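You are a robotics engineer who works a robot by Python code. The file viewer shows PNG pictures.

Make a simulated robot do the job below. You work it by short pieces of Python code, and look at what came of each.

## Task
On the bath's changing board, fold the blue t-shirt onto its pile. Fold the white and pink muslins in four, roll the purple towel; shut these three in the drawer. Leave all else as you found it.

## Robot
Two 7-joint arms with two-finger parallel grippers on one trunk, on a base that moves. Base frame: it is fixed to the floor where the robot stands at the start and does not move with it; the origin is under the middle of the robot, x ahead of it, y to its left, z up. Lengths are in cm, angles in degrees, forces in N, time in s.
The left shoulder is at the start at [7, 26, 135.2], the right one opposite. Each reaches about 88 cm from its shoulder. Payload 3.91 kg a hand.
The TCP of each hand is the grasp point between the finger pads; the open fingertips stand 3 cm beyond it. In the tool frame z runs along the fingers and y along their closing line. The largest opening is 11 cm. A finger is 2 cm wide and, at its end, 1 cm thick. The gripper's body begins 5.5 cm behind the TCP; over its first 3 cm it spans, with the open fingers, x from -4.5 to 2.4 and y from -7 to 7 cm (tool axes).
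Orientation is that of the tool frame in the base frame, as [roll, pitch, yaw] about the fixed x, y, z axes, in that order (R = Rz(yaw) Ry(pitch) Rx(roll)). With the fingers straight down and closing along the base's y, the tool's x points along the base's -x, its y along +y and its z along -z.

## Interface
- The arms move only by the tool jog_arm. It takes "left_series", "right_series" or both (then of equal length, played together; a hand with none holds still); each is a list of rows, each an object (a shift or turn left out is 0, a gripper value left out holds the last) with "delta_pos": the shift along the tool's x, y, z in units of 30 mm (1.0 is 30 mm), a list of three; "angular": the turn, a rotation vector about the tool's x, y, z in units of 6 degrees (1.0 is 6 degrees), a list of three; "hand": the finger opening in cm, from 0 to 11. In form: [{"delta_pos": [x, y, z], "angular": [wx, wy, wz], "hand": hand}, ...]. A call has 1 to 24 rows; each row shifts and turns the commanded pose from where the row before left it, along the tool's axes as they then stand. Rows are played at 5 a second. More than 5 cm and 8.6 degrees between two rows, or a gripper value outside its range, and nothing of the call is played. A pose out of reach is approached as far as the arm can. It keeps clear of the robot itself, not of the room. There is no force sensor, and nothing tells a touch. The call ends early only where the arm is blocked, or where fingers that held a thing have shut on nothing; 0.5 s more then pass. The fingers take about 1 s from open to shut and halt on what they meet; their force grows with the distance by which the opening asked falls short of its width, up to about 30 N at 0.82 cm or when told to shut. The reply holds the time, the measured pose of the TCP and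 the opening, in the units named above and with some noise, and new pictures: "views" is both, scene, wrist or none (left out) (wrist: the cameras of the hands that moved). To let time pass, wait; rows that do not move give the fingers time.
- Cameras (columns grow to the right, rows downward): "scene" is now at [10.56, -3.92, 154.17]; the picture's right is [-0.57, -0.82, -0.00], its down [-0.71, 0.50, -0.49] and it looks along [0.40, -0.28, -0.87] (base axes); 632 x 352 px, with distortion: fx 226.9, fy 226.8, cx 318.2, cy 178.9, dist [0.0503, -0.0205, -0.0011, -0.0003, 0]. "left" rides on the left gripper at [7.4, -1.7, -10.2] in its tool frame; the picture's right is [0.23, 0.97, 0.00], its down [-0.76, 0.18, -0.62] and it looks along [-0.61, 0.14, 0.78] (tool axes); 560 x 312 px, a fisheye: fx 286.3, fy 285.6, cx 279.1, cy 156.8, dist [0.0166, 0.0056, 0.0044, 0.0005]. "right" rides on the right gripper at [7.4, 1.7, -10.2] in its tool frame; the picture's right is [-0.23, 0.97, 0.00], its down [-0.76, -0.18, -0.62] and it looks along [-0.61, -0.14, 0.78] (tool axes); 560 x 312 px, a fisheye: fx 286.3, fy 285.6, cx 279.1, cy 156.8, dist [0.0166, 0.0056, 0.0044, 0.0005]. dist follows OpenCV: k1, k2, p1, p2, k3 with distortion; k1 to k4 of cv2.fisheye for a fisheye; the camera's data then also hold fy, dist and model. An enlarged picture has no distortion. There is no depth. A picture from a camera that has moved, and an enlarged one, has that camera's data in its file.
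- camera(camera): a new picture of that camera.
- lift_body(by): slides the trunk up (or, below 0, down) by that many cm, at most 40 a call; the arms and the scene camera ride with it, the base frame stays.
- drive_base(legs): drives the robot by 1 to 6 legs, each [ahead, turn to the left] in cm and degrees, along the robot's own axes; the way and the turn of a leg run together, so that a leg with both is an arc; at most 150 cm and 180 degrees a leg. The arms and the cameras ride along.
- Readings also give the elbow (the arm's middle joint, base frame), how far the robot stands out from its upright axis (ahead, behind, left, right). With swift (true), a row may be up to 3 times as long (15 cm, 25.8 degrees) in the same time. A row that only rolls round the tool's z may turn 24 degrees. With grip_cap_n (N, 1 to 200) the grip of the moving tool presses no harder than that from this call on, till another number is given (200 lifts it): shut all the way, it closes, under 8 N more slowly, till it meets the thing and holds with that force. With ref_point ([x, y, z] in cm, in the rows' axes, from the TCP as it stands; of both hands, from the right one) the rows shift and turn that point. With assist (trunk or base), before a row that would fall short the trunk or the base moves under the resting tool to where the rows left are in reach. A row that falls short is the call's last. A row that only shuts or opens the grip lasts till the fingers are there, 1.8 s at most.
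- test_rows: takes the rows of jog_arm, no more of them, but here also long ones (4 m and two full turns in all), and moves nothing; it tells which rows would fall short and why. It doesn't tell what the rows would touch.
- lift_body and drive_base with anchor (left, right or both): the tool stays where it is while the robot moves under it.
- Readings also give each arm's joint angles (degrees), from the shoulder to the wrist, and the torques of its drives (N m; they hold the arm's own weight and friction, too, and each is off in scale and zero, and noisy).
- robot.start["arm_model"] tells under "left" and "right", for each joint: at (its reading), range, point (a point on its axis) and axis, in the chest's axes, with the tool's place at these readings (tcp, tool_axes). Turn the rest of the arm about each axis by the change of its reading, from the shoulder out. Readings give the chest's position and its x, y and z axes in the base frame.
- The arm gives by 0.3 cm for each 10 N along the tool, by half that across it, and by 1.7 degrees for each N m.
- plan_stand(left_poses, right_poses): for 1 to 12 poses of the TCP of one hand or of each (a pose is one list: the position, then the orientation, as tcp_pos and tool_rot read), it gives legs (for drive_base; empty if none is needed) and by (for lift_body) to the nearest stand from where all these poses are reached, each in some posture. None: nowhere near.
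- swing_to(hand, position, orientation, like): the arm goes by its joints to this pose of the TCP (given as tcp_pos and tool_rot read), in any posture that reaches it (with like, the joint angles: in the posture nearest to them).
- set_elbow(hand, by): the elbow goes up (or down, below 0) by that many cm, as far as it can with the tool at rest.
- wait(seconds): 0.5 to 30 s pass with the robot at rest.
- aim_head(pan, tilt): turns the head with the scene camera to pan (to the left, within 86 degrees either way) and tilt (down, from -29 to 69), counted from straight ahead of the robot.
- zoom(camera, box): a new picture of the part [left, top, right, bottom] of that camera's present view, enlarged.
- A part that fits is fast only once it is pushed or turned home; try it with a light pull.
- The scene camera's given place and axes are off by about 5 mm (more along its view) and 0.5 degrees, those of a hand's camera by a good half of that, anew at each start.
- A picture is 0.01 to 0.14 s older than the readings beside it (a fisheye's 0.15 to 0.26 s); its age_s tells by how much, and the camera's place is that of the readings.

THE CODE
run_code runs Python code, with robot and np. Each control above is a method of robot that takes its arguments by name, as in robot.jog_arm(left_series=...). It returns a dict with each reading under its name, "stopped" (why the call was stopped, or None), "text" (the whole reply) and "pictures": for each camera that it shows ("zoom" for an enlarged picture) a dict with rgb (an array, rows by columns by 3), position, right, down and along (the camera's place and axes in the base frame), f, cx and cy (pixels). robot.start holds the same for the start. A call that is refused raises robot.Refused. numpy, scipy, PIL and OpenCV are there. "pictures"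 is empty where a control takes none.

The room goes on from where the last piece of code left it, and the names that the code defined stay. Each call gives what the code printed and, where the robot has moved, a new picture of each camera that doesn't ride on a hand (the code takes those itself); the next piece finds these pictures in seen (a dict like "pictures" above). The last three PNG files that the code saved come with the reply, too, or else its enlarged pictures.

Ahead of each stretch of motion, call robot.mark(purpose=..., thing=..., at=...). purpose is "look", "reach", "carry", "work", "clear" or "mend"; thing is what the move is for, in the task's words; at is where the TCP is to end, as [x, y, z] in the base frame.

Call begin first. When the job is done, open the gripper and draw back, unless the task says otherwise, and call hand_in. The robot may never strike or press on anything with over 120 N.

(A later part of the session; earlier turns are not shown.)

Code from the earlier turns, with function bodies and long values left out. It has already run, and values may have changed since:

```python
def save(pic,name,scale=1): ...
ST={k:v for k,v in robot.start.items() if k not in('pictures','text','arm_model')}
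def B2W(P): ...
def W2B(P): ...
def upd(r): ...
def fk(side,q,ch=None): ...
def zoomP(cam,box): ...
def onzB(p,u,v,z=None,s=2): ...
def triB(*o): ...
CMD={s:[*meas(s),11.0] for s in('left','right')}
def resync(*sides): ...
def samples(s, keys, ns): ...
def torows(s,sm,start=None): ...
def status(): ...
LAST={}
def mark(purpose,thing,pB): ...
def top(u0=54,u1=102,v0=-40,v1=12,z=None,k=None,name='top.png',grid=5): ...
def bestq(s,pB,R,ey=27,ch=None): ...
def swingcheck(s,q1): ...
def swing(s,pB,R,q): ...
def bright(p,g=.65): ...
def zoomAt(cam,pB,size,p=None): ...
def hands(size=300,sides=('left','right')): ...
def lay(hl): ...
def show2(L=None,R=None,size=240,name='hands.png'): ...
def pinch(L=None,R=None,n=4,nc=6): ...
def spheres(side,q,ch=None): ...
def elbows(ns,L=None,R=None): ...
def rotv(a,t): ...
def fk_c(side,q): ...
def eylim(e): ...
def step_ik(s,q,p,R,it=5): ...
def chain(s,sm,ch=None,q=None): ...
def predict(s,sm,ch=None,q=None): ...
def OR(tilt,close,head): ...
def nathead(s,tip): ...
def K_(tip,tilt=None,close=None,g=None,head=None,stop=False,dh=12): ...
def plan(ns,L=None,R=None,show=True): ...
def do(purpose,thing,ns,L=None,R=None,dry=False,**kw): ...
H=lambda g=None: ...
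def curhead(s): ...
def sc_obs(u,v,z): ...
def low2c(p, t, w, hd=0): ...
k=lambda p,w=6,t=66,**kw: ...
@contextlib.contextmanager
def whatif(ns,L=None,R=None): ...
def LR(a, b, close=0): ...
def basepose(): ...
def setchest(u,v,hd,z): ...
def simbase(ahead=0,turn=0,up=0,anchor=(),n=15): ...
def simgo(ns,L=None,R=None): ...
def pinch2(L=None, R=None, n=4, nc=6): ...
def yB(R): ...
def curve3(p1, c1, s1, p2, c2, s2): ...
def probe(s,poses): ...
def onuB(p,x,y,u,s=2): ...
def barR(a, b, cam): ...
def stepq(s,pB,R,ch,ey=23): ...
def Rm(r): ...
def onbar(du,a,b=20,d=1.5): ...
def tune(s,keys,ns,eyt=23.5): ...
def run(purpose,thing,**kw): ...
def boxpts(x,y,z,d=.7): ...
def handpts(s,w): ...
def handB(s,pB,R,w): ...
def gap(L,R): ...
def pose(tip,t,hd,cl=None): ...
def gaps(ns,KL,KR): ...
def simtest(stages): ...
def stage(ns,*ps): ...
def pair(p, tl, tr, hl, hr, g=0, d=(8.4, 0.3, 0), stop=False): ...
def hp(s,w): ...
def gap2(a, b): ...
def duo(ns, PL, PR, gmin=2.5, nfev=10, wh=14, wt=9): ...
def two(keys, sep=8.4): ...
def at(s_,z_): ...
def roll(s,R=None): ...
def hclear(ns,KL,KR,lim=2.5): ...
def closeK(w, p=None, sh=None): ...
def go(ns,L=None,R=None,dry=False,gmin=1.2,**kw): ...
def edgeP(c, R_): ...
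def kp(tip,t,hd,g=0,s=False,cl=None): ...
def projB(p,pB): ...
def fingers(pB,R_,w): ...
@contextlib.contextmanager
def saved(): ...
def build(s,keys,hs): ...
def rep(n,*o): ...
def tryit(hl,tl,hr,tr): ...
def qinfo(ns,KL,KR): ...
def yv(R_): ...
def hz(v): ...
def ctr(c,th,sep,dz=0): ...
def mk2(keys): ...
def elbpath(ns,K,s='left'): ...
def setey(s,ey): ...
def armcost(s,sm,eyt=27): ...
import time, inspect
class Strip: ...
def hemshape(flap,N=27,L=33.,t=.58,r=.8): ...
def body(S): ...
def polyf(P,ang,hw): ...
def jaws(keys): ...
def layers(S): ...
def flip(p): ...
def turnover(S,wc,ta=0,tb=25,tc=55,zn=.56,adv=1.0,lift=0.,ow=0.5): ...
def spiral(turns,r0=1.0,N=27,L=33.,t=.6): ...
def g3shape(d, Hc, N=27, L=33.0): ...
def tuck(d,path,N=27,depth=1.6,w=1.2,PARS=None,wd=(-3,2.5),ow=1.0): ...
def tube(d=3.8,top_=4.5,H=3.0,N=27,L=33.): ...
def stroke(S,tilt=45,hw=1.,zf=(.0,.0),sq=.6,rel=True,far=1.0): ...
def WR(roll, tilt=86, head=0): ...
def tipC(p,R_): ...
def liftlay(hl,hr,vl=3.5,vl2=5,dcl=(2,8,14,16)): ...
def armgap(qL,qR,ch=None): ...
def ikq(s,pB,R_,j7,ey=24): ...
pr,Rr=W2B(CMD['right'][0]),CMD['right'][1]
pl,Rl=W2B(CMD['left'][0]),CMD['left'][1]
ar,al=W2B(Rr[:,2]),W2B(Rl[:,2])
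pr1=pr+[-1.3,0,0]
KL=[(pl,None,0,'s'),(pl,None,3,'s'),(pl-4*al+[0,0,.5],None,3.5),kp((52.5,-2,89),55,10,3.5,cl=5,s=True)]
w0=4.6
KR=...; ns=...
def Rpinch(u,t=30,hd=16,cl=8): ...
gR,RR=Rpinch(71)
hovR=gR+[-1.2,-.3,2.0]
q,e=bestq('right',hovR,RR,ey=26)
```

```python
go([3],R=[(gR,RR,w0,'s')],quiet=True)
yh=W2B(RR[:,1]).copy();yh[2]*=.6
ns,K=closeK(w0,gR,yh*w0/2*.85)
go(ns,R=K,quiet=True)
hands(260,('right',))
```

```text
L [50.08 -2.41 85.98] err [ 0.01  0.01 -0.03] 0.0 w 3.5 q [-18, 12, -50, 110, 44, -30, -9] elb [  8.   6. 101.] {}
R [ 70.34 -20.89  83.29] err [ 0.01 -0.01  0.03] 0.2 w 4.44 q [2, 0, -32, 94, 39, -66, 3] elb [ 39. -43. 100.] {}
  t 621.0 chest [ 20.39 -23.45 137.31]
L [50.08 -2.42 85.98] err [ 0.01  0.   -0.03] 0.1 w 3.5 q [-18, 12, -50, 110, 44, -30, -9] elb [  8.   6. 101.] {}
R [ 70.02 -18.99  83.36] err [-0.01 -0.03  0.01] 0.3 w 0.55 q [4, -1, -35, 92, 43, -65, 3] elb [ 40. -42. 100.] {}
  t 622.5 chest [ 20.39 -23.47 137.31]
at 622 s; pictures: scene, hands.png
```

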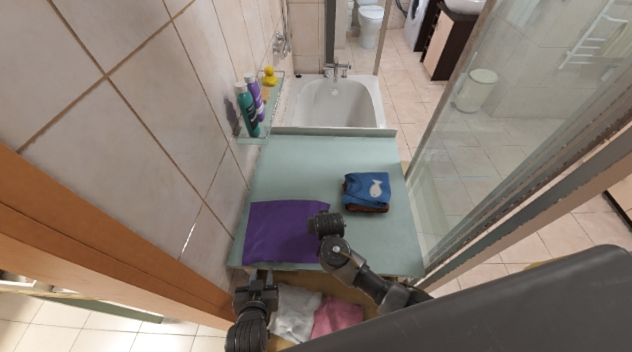

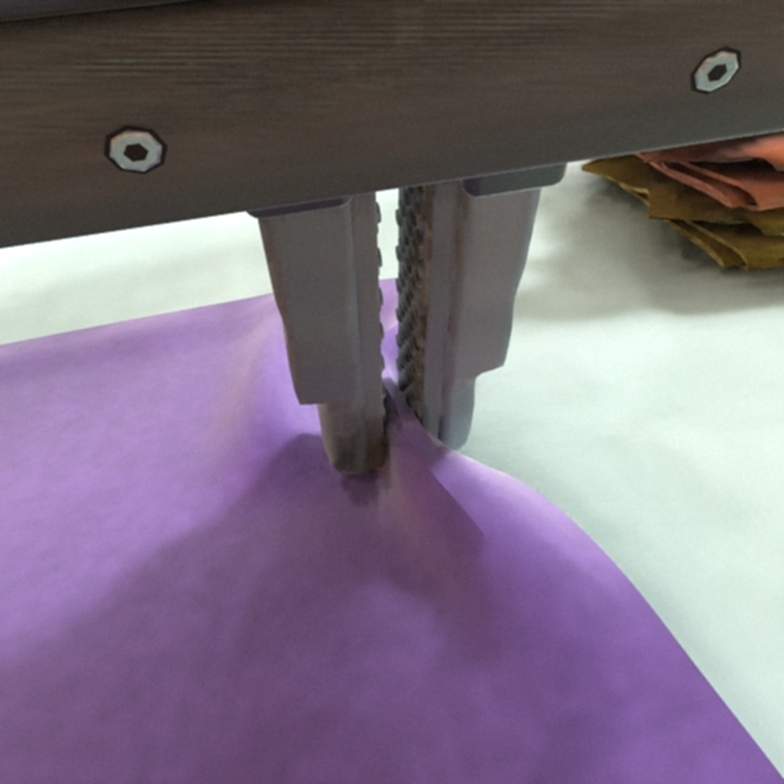

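```python
p0=W2B(CMD['right'][0]);ns=[3,3]
KR=[(p0+[0,1.5,4],OR(32,8,17),0),(p0+[0,6,6.5],OR(35,8,18),0,'s')]
elbows(ns,None,KR);qinfo(ns,None,KR)
mark('work','purple towel',KR[-1][0])
go(ns,R=KR,quiet=True)
z=flip(zoomP('left',[0,0,560,312]));LAST['left']=z
z2=zoomAt('scene',(67,-15,82),130);LAST['sv']=z2;save(bright(z2,.7),'sv.png',2)
z3=flip(zoomP('right',[0,0,560,312]));LAST['right']=z3;save(np.hstack([bright(z,.7),bright(z3,.7)]),'hands.png',1.4)
```

```text
right ey [24, 25, 23] J5 [46, 56, 64] {} 0.0
   right J6 [-67, -71, -71] J4 [94, 96, 94]
L [50.09 -2.43 85.98] err [ 0.01 -0.01 -0.03] 0.1 w 3.5 q [-18, 12, -50, 110, 44, -30, -9] elb [  8.   6. 101.] {}
R [ 70.04 -12.96  89.89] err [ 0.01 -0.01  0.04] 0.4 w 0.53 q [14, -2, -52, 93, 66, -71, -4] elb [ 45. -39. 101.] {}
  t 624.2 chest [ 20.4  -23.47 137.31]
at 624 s; pictures: scene, sv.png, hands.png
```

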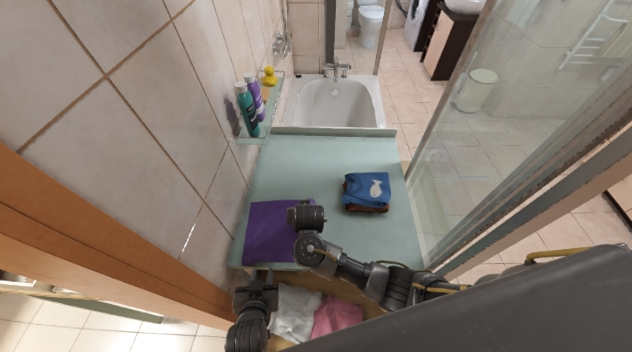

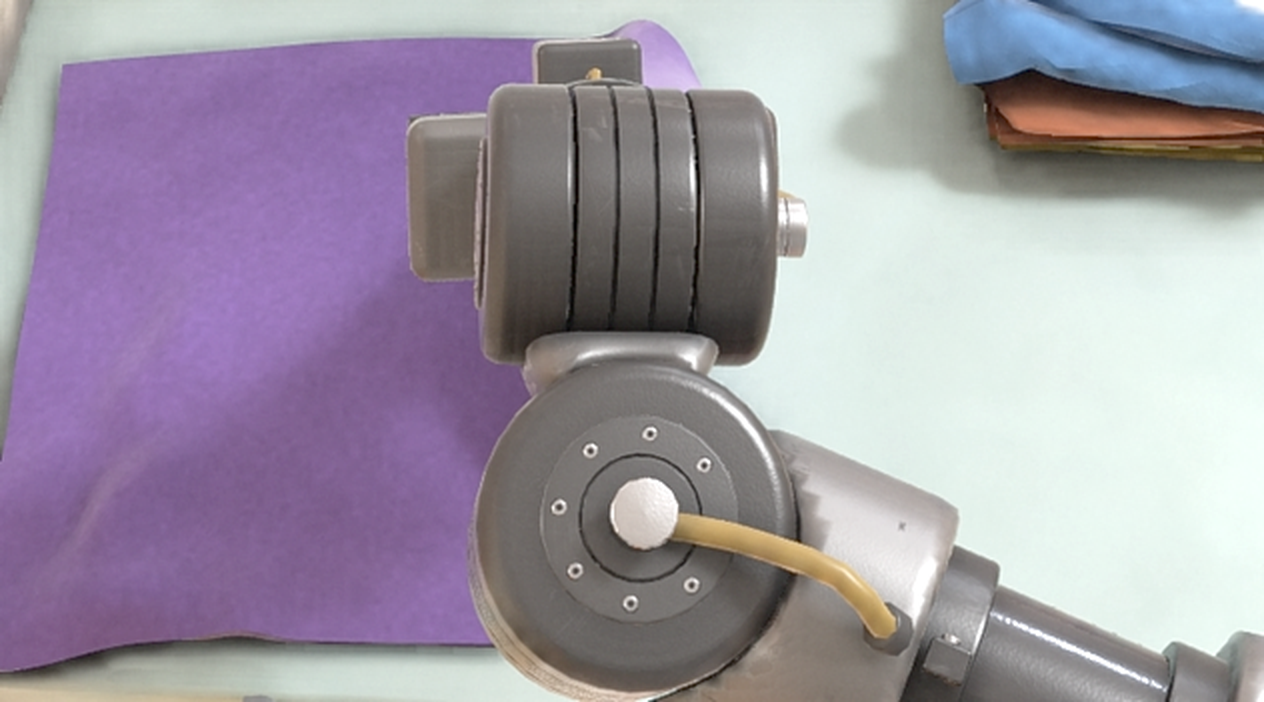

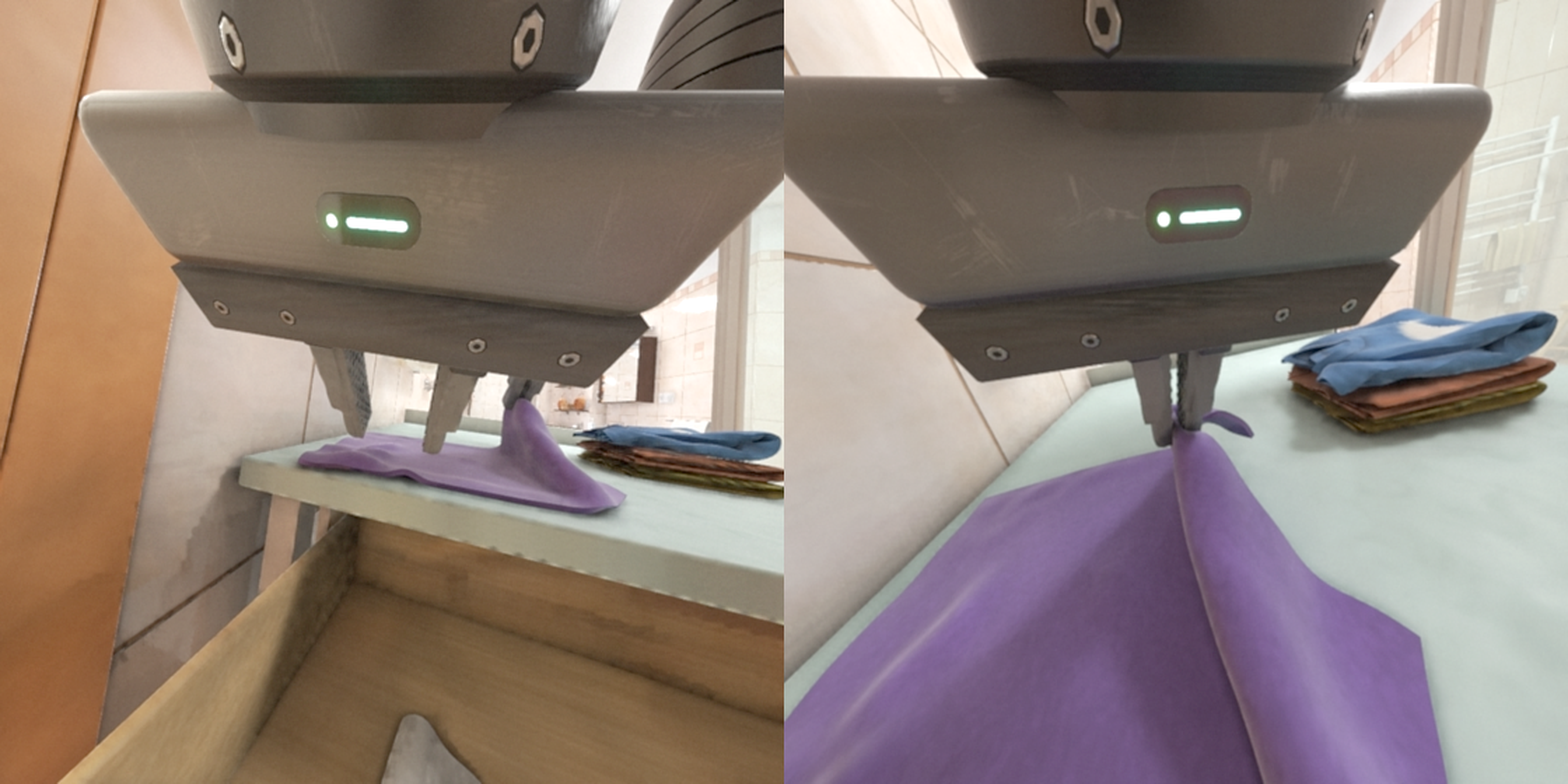

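```python
zl=zoomAt('left',(66,-15,82.5),170);LAST['left']=zl;save(bright(zl,.7),'l.png',2)
zr=zoomAt('right',(64,-17,81),312);LAST['right']=zr;save(bright(zr,.7),'r.png',2)
```

```text
at 624 s; pictures: l.png, r.png
```

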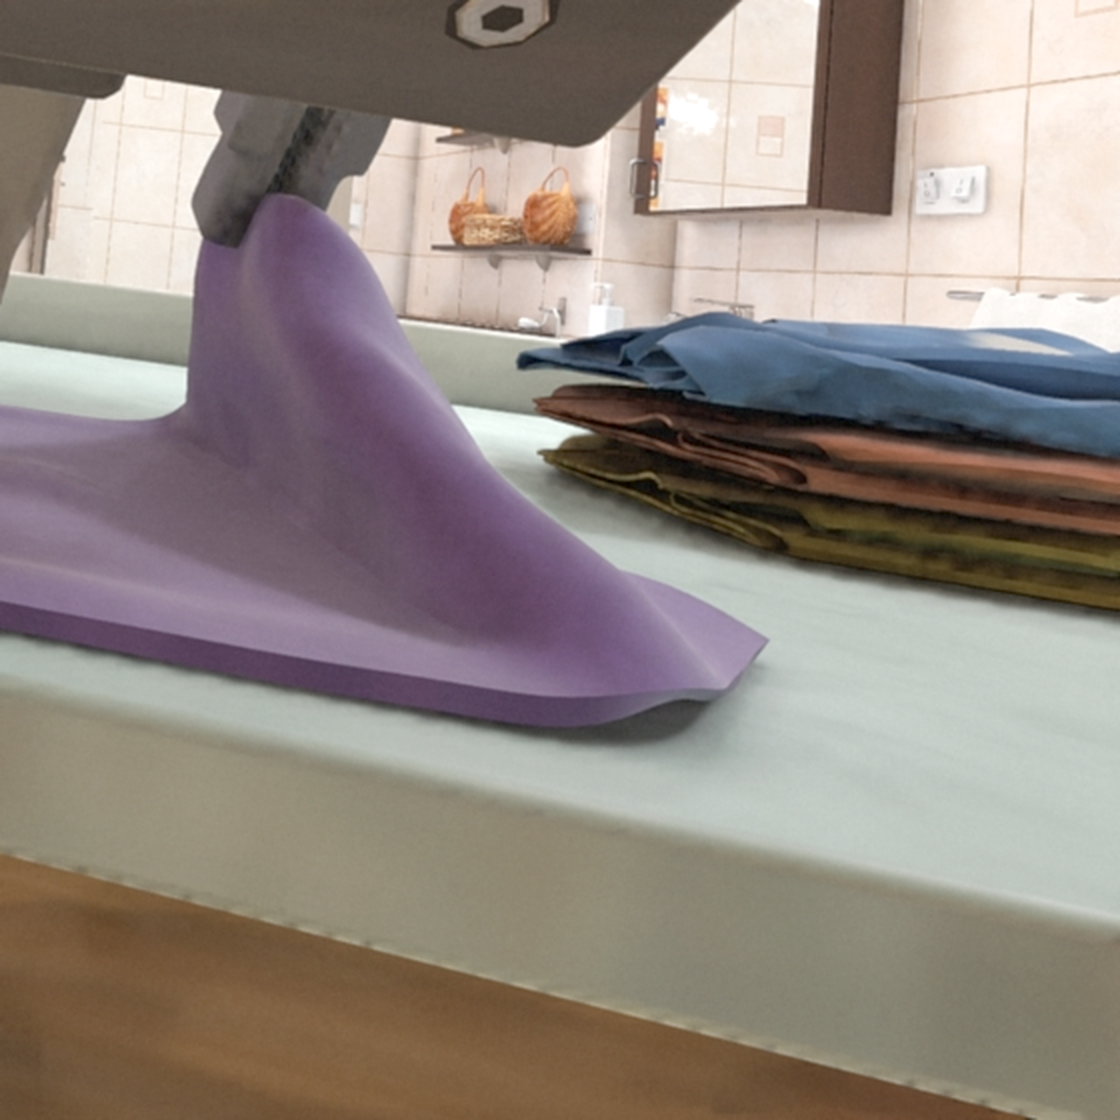

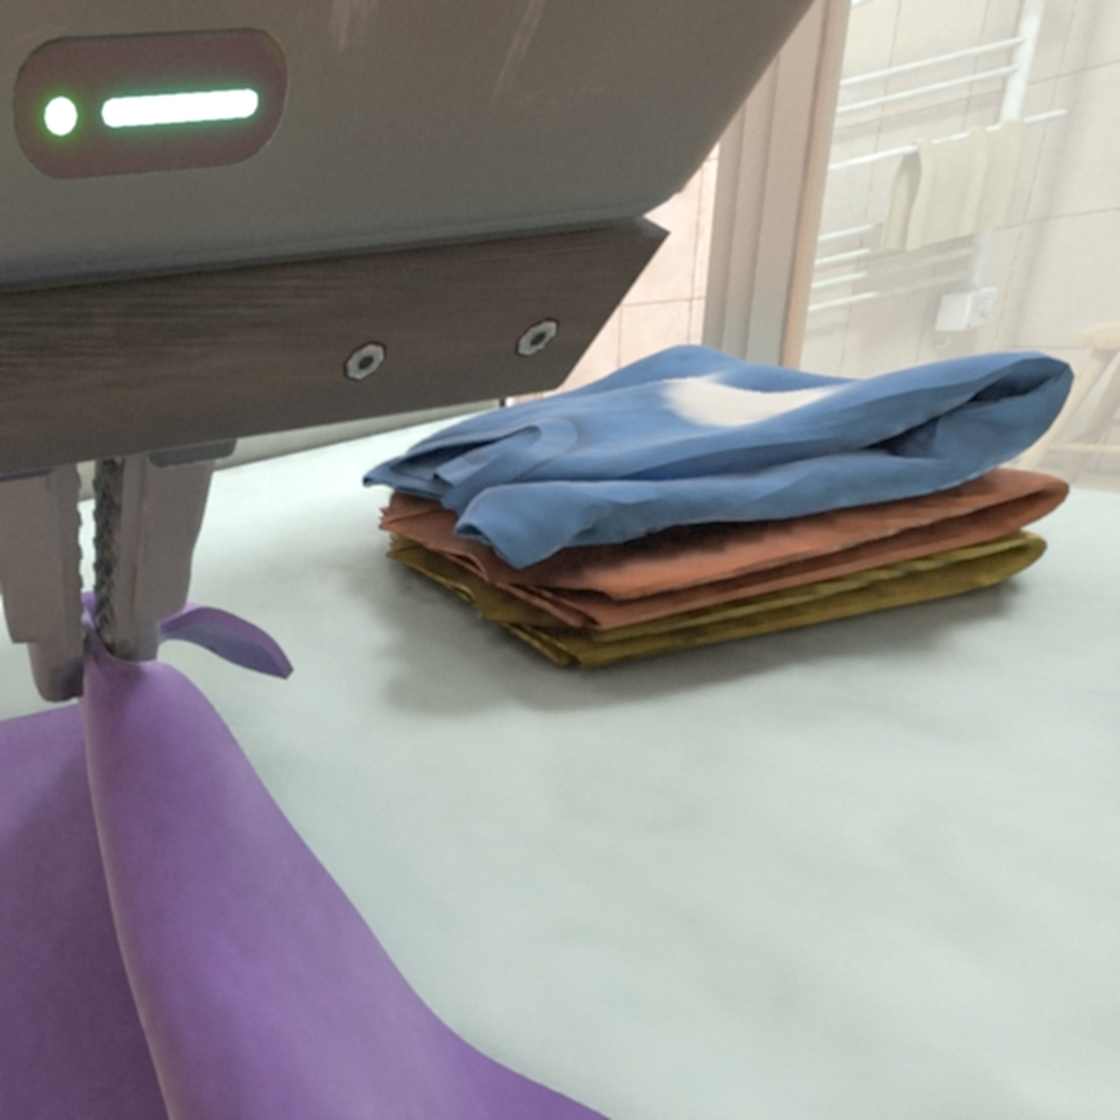

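```python
L_=32.;N_=27
PAR=[(1.4,.3,.5,1.2),(1.4,.8,.5,1.2),(1.7,.5,.5,1.2),(1.95,.3,.5,1.2),(1.95,.8,.5,1.2)]
def polar(S):
    o=[]
    for X in S.X:
        up=np.where(X[:,1]>.6)[0];k=up.max()+1 if len(up) else 1;P=X[:k+1];c=(P.min(0)+P.max(0))/2;a=np.unwrap(np.arctan2(X[:,1]-c[1],X[:,0]-c[0]));o.append(round(float((a[0]-a[-1])/2/np.pi),2))
    return o
def carry(S,idx,path,T,ori=None,snap=2):
    # idx: node per batch; path(u)->(nb,2) position of that node; ori(u): direction (deg from down, toward +x) of both legs, or None for a hinge
    b=np.arange(S.nb);K=S.kc*.5
    class P_: pass
    n=int(T/S.dt);X0=S.X.copy()
    def pin(u):
        p=path(u);out=[]
        for i in range(S.N):
            pass
        return out
    steps=60;
    for k in range(steps):
        u0,u1=k/steps,(k+1)/steps;ids=[idx] if ori is None else [idx,idx-1,idx+1]
        def pin(v):
            u=u0+(u1-u0)*v;p=path(u);T_={}
            for m,ii in enumerate(ids):
                q=p
                if m:
                    a=np.radians(ori(u));d=np.array([np.sin(a),-np.cos(a)]);nn=np.array([np.cos(a),np.sin(a)]);q=p+d*S.l*.96+nn*(.3 if m==2 else -.3)
                    wv=min(1,u*8);q=q*wv+(X0[b,ii]+p-path(0))*(1-wv)
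                for j in np.unique(ii):
                    t_=T_.setdefault(int(j),S.X[:,j].copy());t_[ii==j]=q[ii==j]
            return list(T_.items())
        S.run(T/steps,pin=pin,snap=0)
        if snap and (k+1)%(steps//snap)==0: S.snaps.append((S.X.copy(),None))
def backflip(S,hf=.85,land=.85,ori=True,zl=2.0):
    B=body(S);b=np.arange(S.nb);idx=np.array([np.argmax(X[:,0]+.5*X[:,1]) for X in S.X]);p0=S.X[b,idx].copy();W=B[:,1]-B[:,0];xf=B[:,0]+.6
    p1=np.c_[xf-land*(W-1),np.full(S.nb,zl)];H=hf*(W-.6)+.6
    def path(u):
        a=np.pi*u;return np.c_[(p0[:,0]+p1[:,0])/2+(p0[:,0]-p1[:,0])/2*np.cos(a),p0[:,1]+(p1[:,1]-p0[:,1])*u+(H-(p0[:,1]+zl)/2)*np.sin(a)]
    carry(S,idx,path,1.2,(lambda u:-20+75*u) if ori else None,snap=2);S.run(.9)
t0=time.time();S=Strip(hemshape(5.2,N_,L_),PAR,L=L_);S.run(.5)
for k in range(3): backflip(S,ori=False);print(polar(S),body(S).round(1).tolist())
S.draw(Hh=9);print(time.time()-t0)
```

```text
[-0.0, 1.46, 1.37, 0.0, 1.16] [[13.3, 22.4, 1.8], [17.5, 22.4, 2.4], [18.6, 23.2, 3.0], [14.3, 23.1, 2.3], [20.1, 24.3, 3.6]]
[1.45, 1.9, 1.28, 1.44, 1.16] [[6.7, 15.0, 2.4], [14.9, 20.0, 2.9], [18.6, 23.5, 3.2], [7.5, 16.1, 3.0], [19.6, 24.1, 3.6]]
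[1.96, 1.99, 1.3, 1.96, 1.2] [[0.4, 9.0, 2.3], [12.8, 17.8, 2.9], [17.8, 22.8, 3.0], [0.4, 8.9, 3.2], [18.7, 23.5, 3.5]]
8.299933910369873
at 624 s; pictures: sim.png
```

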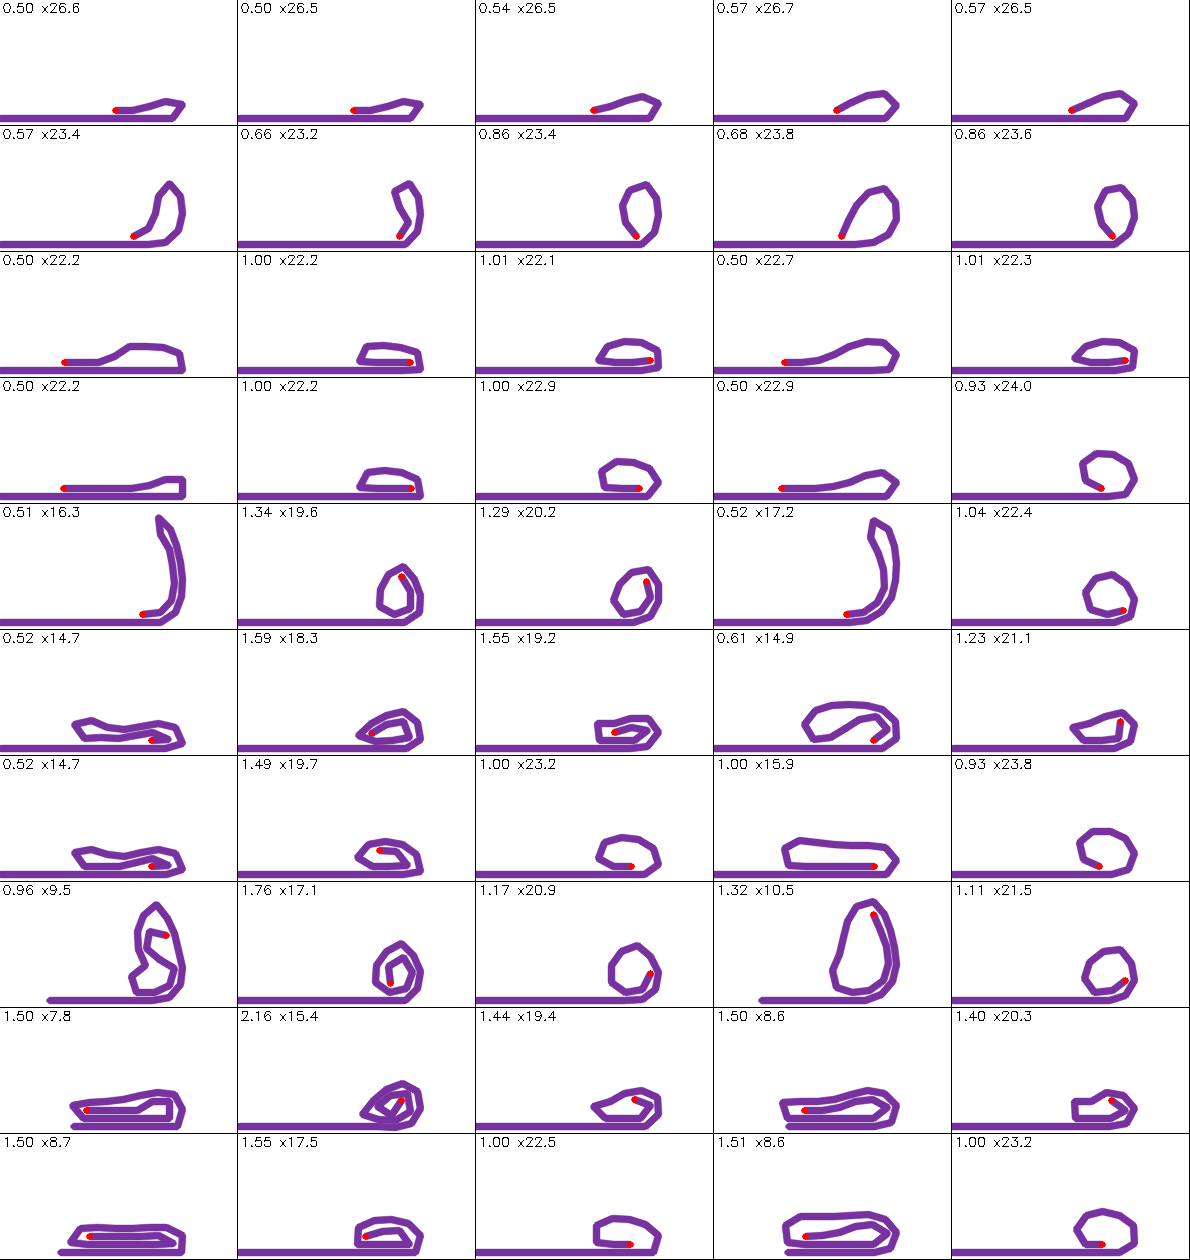

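```python
def g3run(k,lean,adv,zt=1.6,PARS=None):
    # k segments per leg; hand carries both legs rigidly; tips end at height zt, adv behind the laid position
    l=L_/(N_-1);leg=k*l;Hc=leg+8
    X0=g3shape(leg+.15,Hc,N_,L_);S=Strip(X0,PARS or PAR,L=L_);xc=X0[:,0].max()-.3;nb=S.nb
    def pins(x,z,an):
        a=np.radians(an);ax=np.array([-np.sin(a),np.cos(a)]);ay=np.array([np.cos(a),np.sin(a)]);tip=np.array([xc+x,z]);o=[]
        for i in range(2*k+1):
            s_=(k-abs(i-k))*l*.995;o.append((i,np.repeat([tip+ax*s_+ay*.3*np.sign(i-k)],nb,0)))
        return o
    keys=[(0,8,0),(3.5,4,lean*.5),(5.2-adv*.3,2.6,lean*.8),(5.2-adv,zt,lean)]
    S.run(.3,pin=lambda u:pins(*keys[0]),snap=0)
    for a,b in zip(keys[:-1],keys[1:]): S.run(.35,pin=lambda u:pins(*(np.array(a)*(1-u)+np.array(b)*u)),snap=0)
    S.snaps.append((S.X.copy(),None));S.run(1.0);return S
t0=time.time();allsn=[]
for k,lean,adv in ((3,50,2.5),(3,50,5),(4,35,3),(4,35,5),(4,50,3)):
    S=g3run(k,lean,adv);allsn+=S.snaps;print(k,lean,adv,body(S).round(1).tolist())
S.snaps=allsn;S.draw(Hh=7);print(time.time()-t0)
```

```text
3 50 2.5 [[16.6, 22.7, 2.3], [16.7, 22.7, 2.3], [17.6, 23.4, 3.0], [18.5, 25.0, 2.2], [19.0, 25.2, 2.7]]
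3 50 5 [[14.0, 21.2, 2.2], [14.0, 21.2, 2.4], [14.7, 22.1, 2.8], [14.8, 21.9, 3.3], [14.8, 21.9, 3.3]]
4 35 3 [[12.4, 20.0, 2.1], [12.4, 20.0, 2.1], [13.5, 21.0, 2.7], [13.7, 21.1, 3.3], [13.7, 21.1, 3.3]]
4 35 5 [[10.2, 18.7, 2.3], [10.2, 18.7, 2.4], [10.9, 19.6, 2.5], [10.9, 19.5, 3.0], [10.9, 19.5, 3.0]]
4 50 3 [[12.4, 20.0, 2.2], [12.5, 20.0, 2.3], [13.5, 20.9, 2.7], [13.5, 20.7, 3.2], [13.5, 20.7, 3.2]]
15.593309164047241
at 624 s; pictures: sim.png
```

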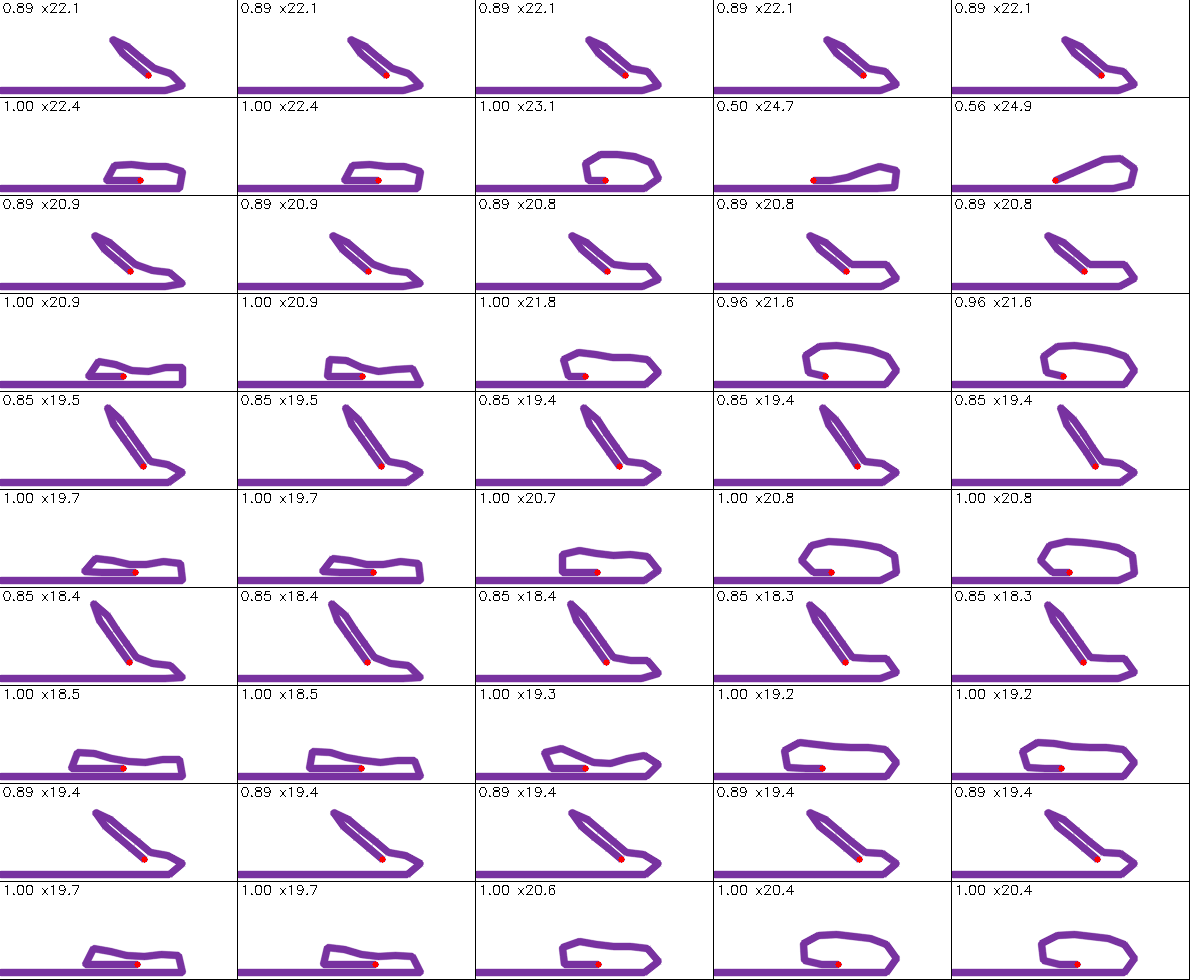

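```python
def tailover(S,snug=1.0,zend=1.0):
    B=body(S);nb=S.nb;idx=np.full(nb,S.N-1);p0=S.X[:,-1].copy();xf,xb,Hc=B[:,0]+.3,B[:,1],B[:,2];Lt=xf-p0[:,0]
    # involute round the core: front corner, top front, top back
    def path(u):
        a=u*np.radians(215)
        r=np.where(a<np.pi/2,Lt-(Hc*.75)*(a/(np.pi/2)),np.where(a<np.pi,Lt-Hc*.75-(Hc*.55)*(a/(np.pi/2)-1),Lt-Hc*1.3))-snug*min(1,u*4)
        cz=.3+(Hc+.0)*min(1,u*215/150);cx=xf+0*u
        P=np.c_[cx-r*np.cos(min(a,np.pi)),cz+r*np.sin(min(a,np.pi))]
        if a>np.pi:
            f=(a-np.pi)/np.radians(35);rem=np.maximum(r-(xb-xf),1);e=np.sqrt(np.maximum(rem**2-(Hc-zend)**2,1))-1.0
            P=P*(1-f)+np.c_[xb+e,np.full(nb,zend)]*f
        return P
    carry(S,idx,path,2.0,None,snap=2);S.run(.7)
def extent(S): return np.array([[X[X[:,1]>1.2,0].min()-.29,X[X[:,1]>1.2,0].max()+.29,X[:,1].max()+.29] for X in S.X])
def jaw2(keys):
    n=len(keys)-1
    def f(u):
        i=min(int(u*n),n-1);a=u*n-i;p,w,an=[np.asarray(x,float)*(1-a)+np.asarray(y,float)*a for x,y in zip(keys[i],keys[i+1])];an=np.radians(float(an))
        ay=np.array([np.cos(an),np.sin(an)]);w=np.broadcast_to(w,(len(p),))[:,None]
        return [(p-(w/2+.5)*ay,an,.5),(p+(w/2+.5)*ay,an,.5)]
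    return f
t0=time.time()
S=g3run(3,50,3.2);S.snaps=S.snaps[-1:];tailover(S);E=extent(S);print(E.round(1).tolist())
import copy;S0=copy.deepcopy(S)
c=np.c_[(E[:,0]+E[:,1])/2,np.full(S.nb,.7)];w=E[:,1]-E[:,0]+.6;wc=3.2
S.run(.8,jaw2([(c,w,0),(c,wc,0)]));S.run(.6,jaw2([(c,wc,0),(c+[0,5],wc,0)]));S.run(.8,jaw2([(c+[0,5],wc,0),(c+[1.5,2.5],wc,-15),(c+[5,1.0],wc,-30)]))
S.run(.6,jaw2([(c+[5,1.0],wc,-30),(c+[5.5,2.5],6,-30),(c+[8,8],7,-30)]),snap=0);S.run(.7)
S.draw(Hh=11);print(time.time()-t0,polar(S))
```

```text
[[16.0, 23.8, 2.4], [15.2, 23.0, 2.5], [16.6, 25.4, 2.4], [16.5, 24.4, 2.4], [16.3, 26.4, 2.5]]
12.971441507339478 [1.97, 1.56, 0.53, 1.55, 1.88]
at 624 s; pictures: sim.png
```

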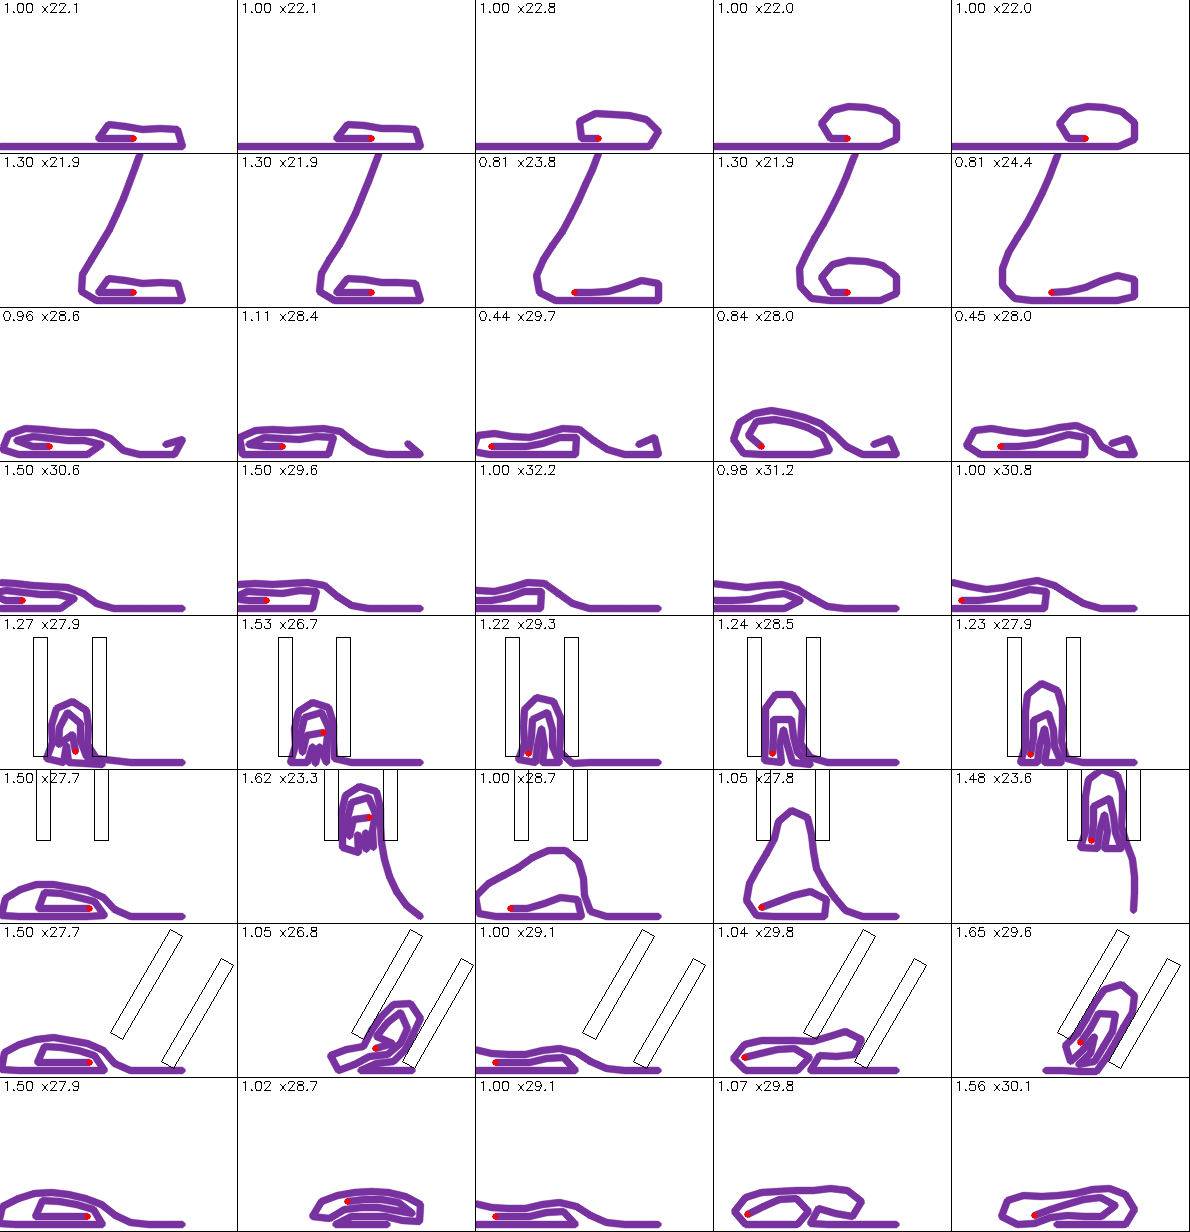

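```python
def camgap(s,q):
    # least distance of the hand camera's box to the forearm's axis over a full turn of the last joint
    best=99
    for j in range(-170,171,20):
        q2=np.array(q,float);q2[6]=j;p,R_,pts,_=fk(s,q2);sg=1 if s=='right' else -1
        P=p+boxpts((6.3,10.3),(sg*1.9-1.9,sg*1.9+1.9),(-13.4,-9.4))@R_.T;a,b=pts[3],pts[5];t=np.clip((P-a)@(b-a)/((b-a)@(b-a)),0,1);best=min(best,np.linalg.norm(P-a-t[:,None]*(b-a),axis=1).min())
    return round(best,1)
for hd in (18.7,0):
  with saved():
    setchest(20.4,-23.5,hd,142.8)
    for tip in ((45,-30,93),(49,-22,93),(64,-28,102),(75,-20,102)):
        for t in (10,22):
            o=[]
            for ey in (27,36,45):
                R_=OR(t,40,40);q,e=ikq('right',tipC(tip,R_),R_,0,ey);o.append((q[:6].round().astype(int).tolist(),W2B(fk('right',q)[2][3]).round().astype(int).tolist(),float(camgap('right',q))))
            print(hd,tip,t,o)
```

```text
18.7 (45, -30, 93) 10 [([-30, 3, -17, 137, -34, -98], [20, -52, 109], 5.3), ([-22, 18, -36, 137, -14, -99], [28, -59, 108], 5.0), ([-5, 31, -63, 137, 10, -99], [39, -63, 109], 5.0)]
18.7 (45, -30, 93) 22 [([-26, 9, -14, 139, -83, -86], [24, -55, 108], 6.5), ([-22, 18, -25, 138, -73, -88], [28, -59, 108], 6.4), ([-5, 34, -55, 138, -50, -90], [41, -64, 110], 6.2)]
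18.7 (49, -22, 93) 10 [([-12, 6, -35, 127, -20, -105], [31, -49, 105], 4.1), ([1, 17, -59, 127, 12, -104], [40, -54, 106], 3.9), ([13, 22, -79, 126, 36, -105], [47, -54, 108], 4.2)]
18.7 (49, -22, 93) 22 [([-15, 5, -25, 129, -66, -94], [29, -50, 106], 6.0), ([-4, 20, -49, 129, -35, -93], [38, -56, 106], 6.0), ([16, 29, -81, 129, 2, -93], [50, -57, 110], 5.9)]
18.7 (64, -28, 102) 10 [([-1, -1, -12, 127, 2, -114], [37, -44, 105], 2.1), ([0, 2, -16, 127, 7, -114], [38, -46, 105], 2.1), ([1, 5, -20, 128, 12, -114], [39, -47, 105], 1.9)]
18.7 (64, -28, 102) 22 [([-4, 3, -15, 135, 11, -109], [36, -47, 105], 3.1), ([2, 17, -33, 135, 33, -108], [42, -53, 106], 3.6), ([16, 30, -58, 135, 58, -108], [51, -58, 111], 4.4)]
18.7 (75, -20, 102) 10 [([20, -5, -14, 104, 4, -114], [49, -37, 109], 2.1), ([21, -3, -17, 103, 10, -114], [50, -38, 109], 2.0), ([21, -2, -19, 103, 14, -114], [50, -39, 109], 2.0)]
18.7 (75, -20, 102) 22 [([16, 2, -24, 111, 28, -105], [48, -42, 107], 4.1), ([28, 13, -49, 108, 72, -110], [56, -46, 111], 4.7), ([33, 16, -57, 106, 83, -113], [58, -46, 112], 5.1)]
0 (45, -30, 93) 10 [([-16, 6, -36, 128, -19, -103], [19, -51, 106], 4.3), ([-2, 17, -60, 128, 12, -103], [27, -58, 106], 4.2), ([10, 22, -80, 128, 34, -103], [35, -61, 107], 4.5)]
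0 (45, -30, 93) 22 [([-22, 4, -23, 131, -55, -87], [16, -51, 107], 6.5), ([-12, 19, -45, 131, -26, -87], [22, -60, 107], 6.5), ([6, 29, -75, 131, 5, -87], [32, -65, 109], 6.5)]
0 (49, -22, 93) 10 [([2, 4, -58, 116, 4, -104], [31, -50, 105], 4.0), ([12, 8, -75, 116, 32, -105], [36, -52, 106], 4.1), ([14, 8, -78, 115, 38, -106], [37, -52, 106], 4.1)]
0 (49, -22, 93) 22 [([-3, 7, -48, 120, -36, -92], [27, -52, 105], 6.1), ([8, 14, -72, 121, 10, -91], [34, -56, 106], 6.1), ([11, 15, -77, 121, 20, -91], [35, -56, 106], 6.1)]
0 (64, -28, 102) 10 [([11, -7, -29, 112, 2, -114], [37, -43, 107], 2.1), ([11, -7, -30, 112, 4, -114], [37, -44, 107], 2.1), ([12, -6, -31, 112, 6, -114], [38, -44, 107], 2.1)]
0 (64, -28, 102) 22 [([12, 3, -42, 120, 31, -108], [38, -49, 106], 3.7), ([27, 12, -66, 119, 67, -111], [46, -54, 110], 4.4), ([35, 14, -78, 118, 82, -113], [49, -56, 113], 5.0)]
0 (75, -20, 102) 10 [([32, -14, -39, 81, 36, -108], [49, -39, 113], 3.7), ([34, -13, -42, 80, 43, -108], [49, -39, 114], 3.8), ([34, -13, -44, 79, 47, -109], [50, -39, 114], 3.8)]
0 (75, -20, 102) 22 [([24, -14, -34, 92, 30, -98], [44, -39, 111], 5.3), ([25, -13, -36, 91, 37, -98], [45, -39, 111], 5.4), ([25, -13, -37, 91, 41, -98], [45, -39, 111], 5.4)]
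at 624 s; pictures: none, as the robot has not moved
```

```python
def testpath(s,poses):
    sm=[(B2W(p),R_,CMD[s][2]) for p,R_ in poses];return robot.test_rows(**{s+'_series':torows(s,sm)})['text']
for t in (22,28,34,40):
    P=[(tipC((56,-3,93),WR(0,50,0)),WR(0,50,0)),(tipC((64,-6,97),WR(0,t,-15)),WR(0,t,-15))]
    P+=[(P[1][0],WR(r,t,-15)) for r in (-20,-40,-60,-40,-20,0,20,40,60)]
    q,e=ikq('left',P[1][0],P[1][1],0,26)
    print(t,q.round(),camgap('left',q),testpath('left',P)[:260])
```

```text
22 [  18.    1.  -44.  114.   31. -106.  -17.] 3.9 left hand would fall short: row 2, 3, 4, 5, 6, 7, 8, 9, 10, 11 (row 2: the arm would meet the robot's body; short by 7.0 cm and 21.0 degrees; another posture of the arm reaches the last pose; with assist the robot looks for a place from which the rows are in r
28 [ 13.   1. -42. 117.  30. -99. -19.] 5.1 left hand would fall short: row 2 (row 2: the arm would meet the robot's body; short by 0.8 cm and 2.0 degrees; another posture of the arm reaches the last pose; with assist the robot looks for a place from which the rows are in reach)
34 [  8.  -0. -40. 119.  32. -92. -24.] 6.1 every row is in reach
40 [ -0.  -7. -31. 121.  26. -84. -32.] 6.8 every row is in reach
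at 624 s; pictures: scene
```

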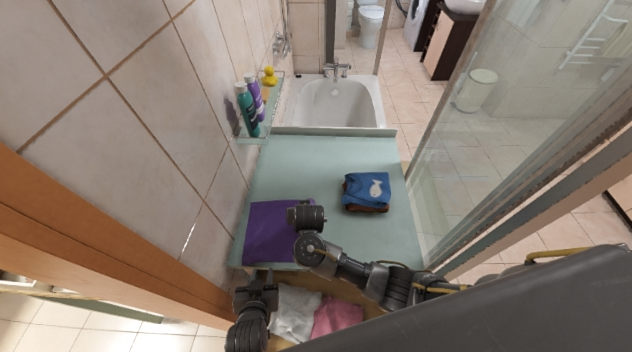

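```python
zr=flip(zoomP('right',[0,0,560,312]));LAST['right']=zr;zl=LAST['left']
print('corner',triB((zr,1420-784,637,1.4),(zl,768,640,2)))
print('edge pt',triB((zr,1312-784,575,1.4),(zl,625,572,2)))
print('near edge',[onzB(zl,x,y,79.7,2).round(1).tolist() for x,y in ((0,632),(300,690),(560,726))])
for zz in (80.3,81.3): print(zz,[onzB(zr,x-784,y,zz,1.4).round(1).tolist() for x,y in ((1420,637),(1443,780),(1312,575),(1262,780))])
r=robot.camera(camera='right')['pictures']['right'];save(bright(flip(r),.7),'r.png',2)
```

```text
corner (array([ 63.84, -20.52,  80.37]), array([0.01, 0.01]))
edge pt (array([ 66.  , -18.39,  80.85]), array([0.76, 0.76]))
near edge [[57.4, -6.4, 79.7], [57.5, -11.0, 79.7], [58.4, -14.8, 79.7]]
80.3 [[63.9, -20.6, 80.3], [61.0, -18.4, 80.3], [66.7, -17.9, 80.3], [61.4, -13.4, 80.3]]
81.3 [[63.5, -20.1, 81.3], [60.8, -18.1, 81.3], [66.1, -17.6, 81.3], [61.2, -13.4, 81.3]]
at 624 s; pictures: r.png
```

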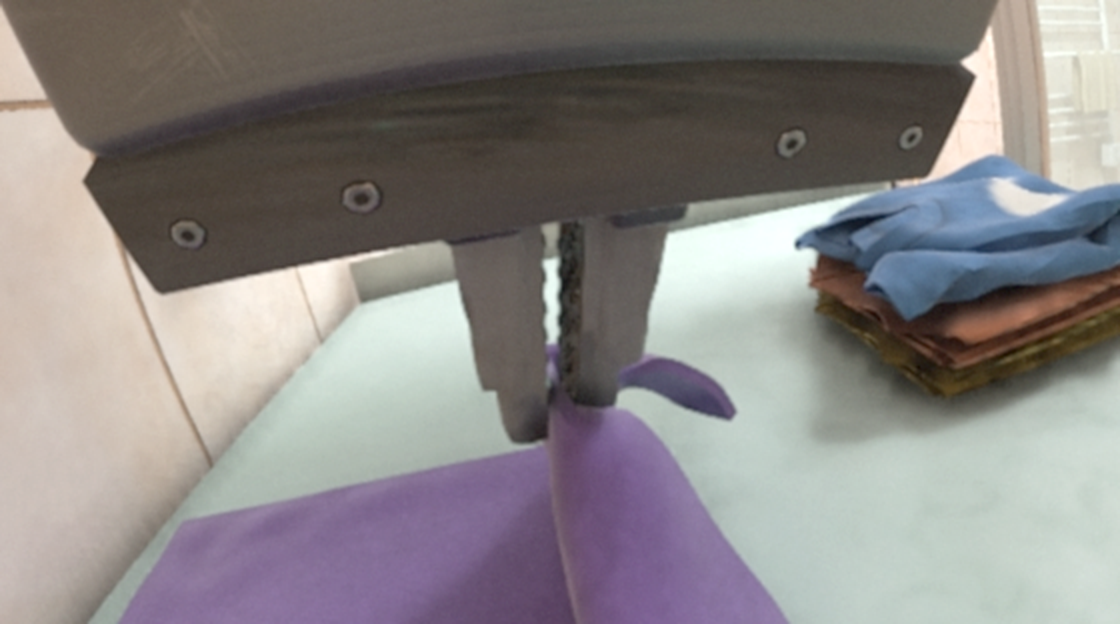

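```python
ns=[3,3]
KR=[(p0+[-.3,1,3.2],OR(32,8,17),0),(p0+[-.8,-2.2,.7],OR(30,8,16),0,'s')]
elbows(ns,None,KR)
mark('mend','purple towel',KR[-1][0])
go(ns,R=KR,quiet=True)
zl=zoomAt('left',(63,-17,81),190);LAST['left']=zl;save(bright(zl,.7),'l.png',1.6)
top(52,90,-32,12,z=80.2)
```

```text
right ey [23, 25, 26] J5 [63, 53, 46] {} 0.01
L [50.09 -2.41 85.97] err [ 0.02  0.02 -0.04] 0.0 w 3.5 q [-18, 12, -50, 110, 44, -30, -9] elb [  8.   6. 101.] {}
R [ 69.21 -21.18  84.01] err [-0.02 -0.02 -0.04] 0.2 w 0.53 q [2, 2, -36, 97, 44, -67, 2] elb [ 39. -44. 100.] {}
  t 626.0 chest [ 20.41 -23.45 137.31]
at 626 s; pictures: scene, l.png, top.png
```

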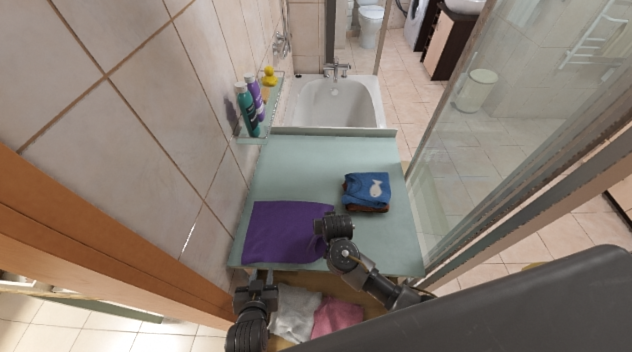

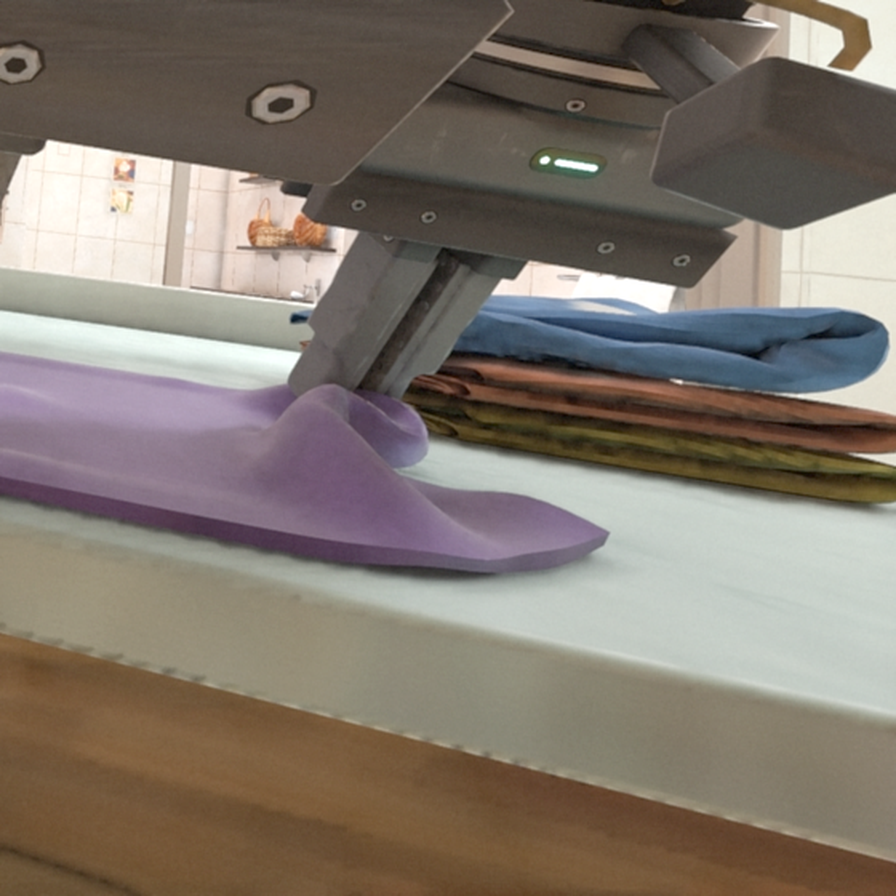

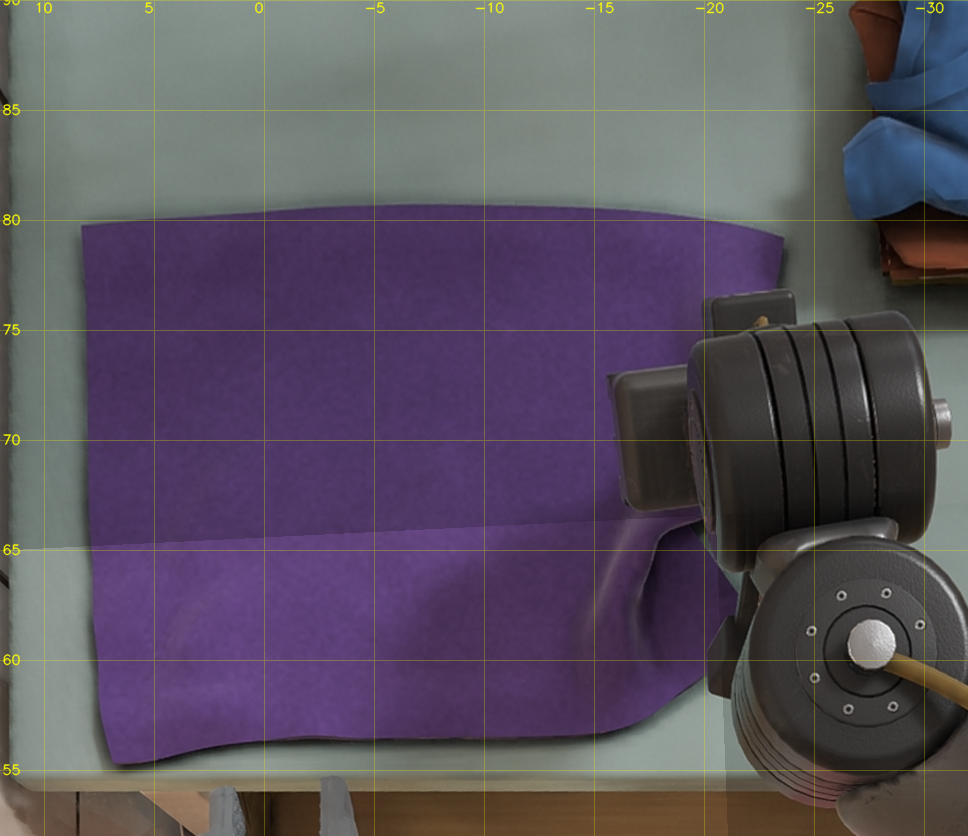

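```python
p1=W2B(CMD['right'][0]);ns=[2,2,4]
hv,RRh=pose((62,-20,84),31,17,9)
KR=[(p1,None,3.2,'s'),(p1+[-.8,0,2.6],None,4.2),(hv,RRh,4.6,'s')]
elbows(ns,None,KR);print([round(gap2(tuple(CMD['left']),x),1) for x in samples('right',KR,ns)][-1])
mark('reach','purple towel',hv)
go(ns,R=KR,quiet=True)
z=zoomAt('right',(63,-20,80),312);LAST['right']=z;save(bright(z,.7),'r.png',1.8)
zl=zoomAt('left',(63,-17,81),190);LAST['left']=zl;save(bright(zl,.7),'l.png',1.6)
top(52,90,-32,12,z=80.2)
```

```text
right ey [26, 26, 28, 21] J5 [44, 50, 65, 76] {} 0.0
8.0
L [50.13 -2.44 85.96] err [ 0.06 -0.01 -0.05] 0.1 w 3.5 q [-18, 12, -50, 110, 44, -30, -9] elb [  8.   6. 101.] {}
R [ 60.6  -20.49  86.97] err [ 0.08 -0.03 -0.06] 0.3 w 4.62 q [-1, 0, -51, 108, 84, -65, -26] elb [ 36. -43.  99.] {}
  t 633.3 chest [ 20.49 -23.51 137.28]
at 633 s; pictures: scene, r.png, l.png, top.png
```

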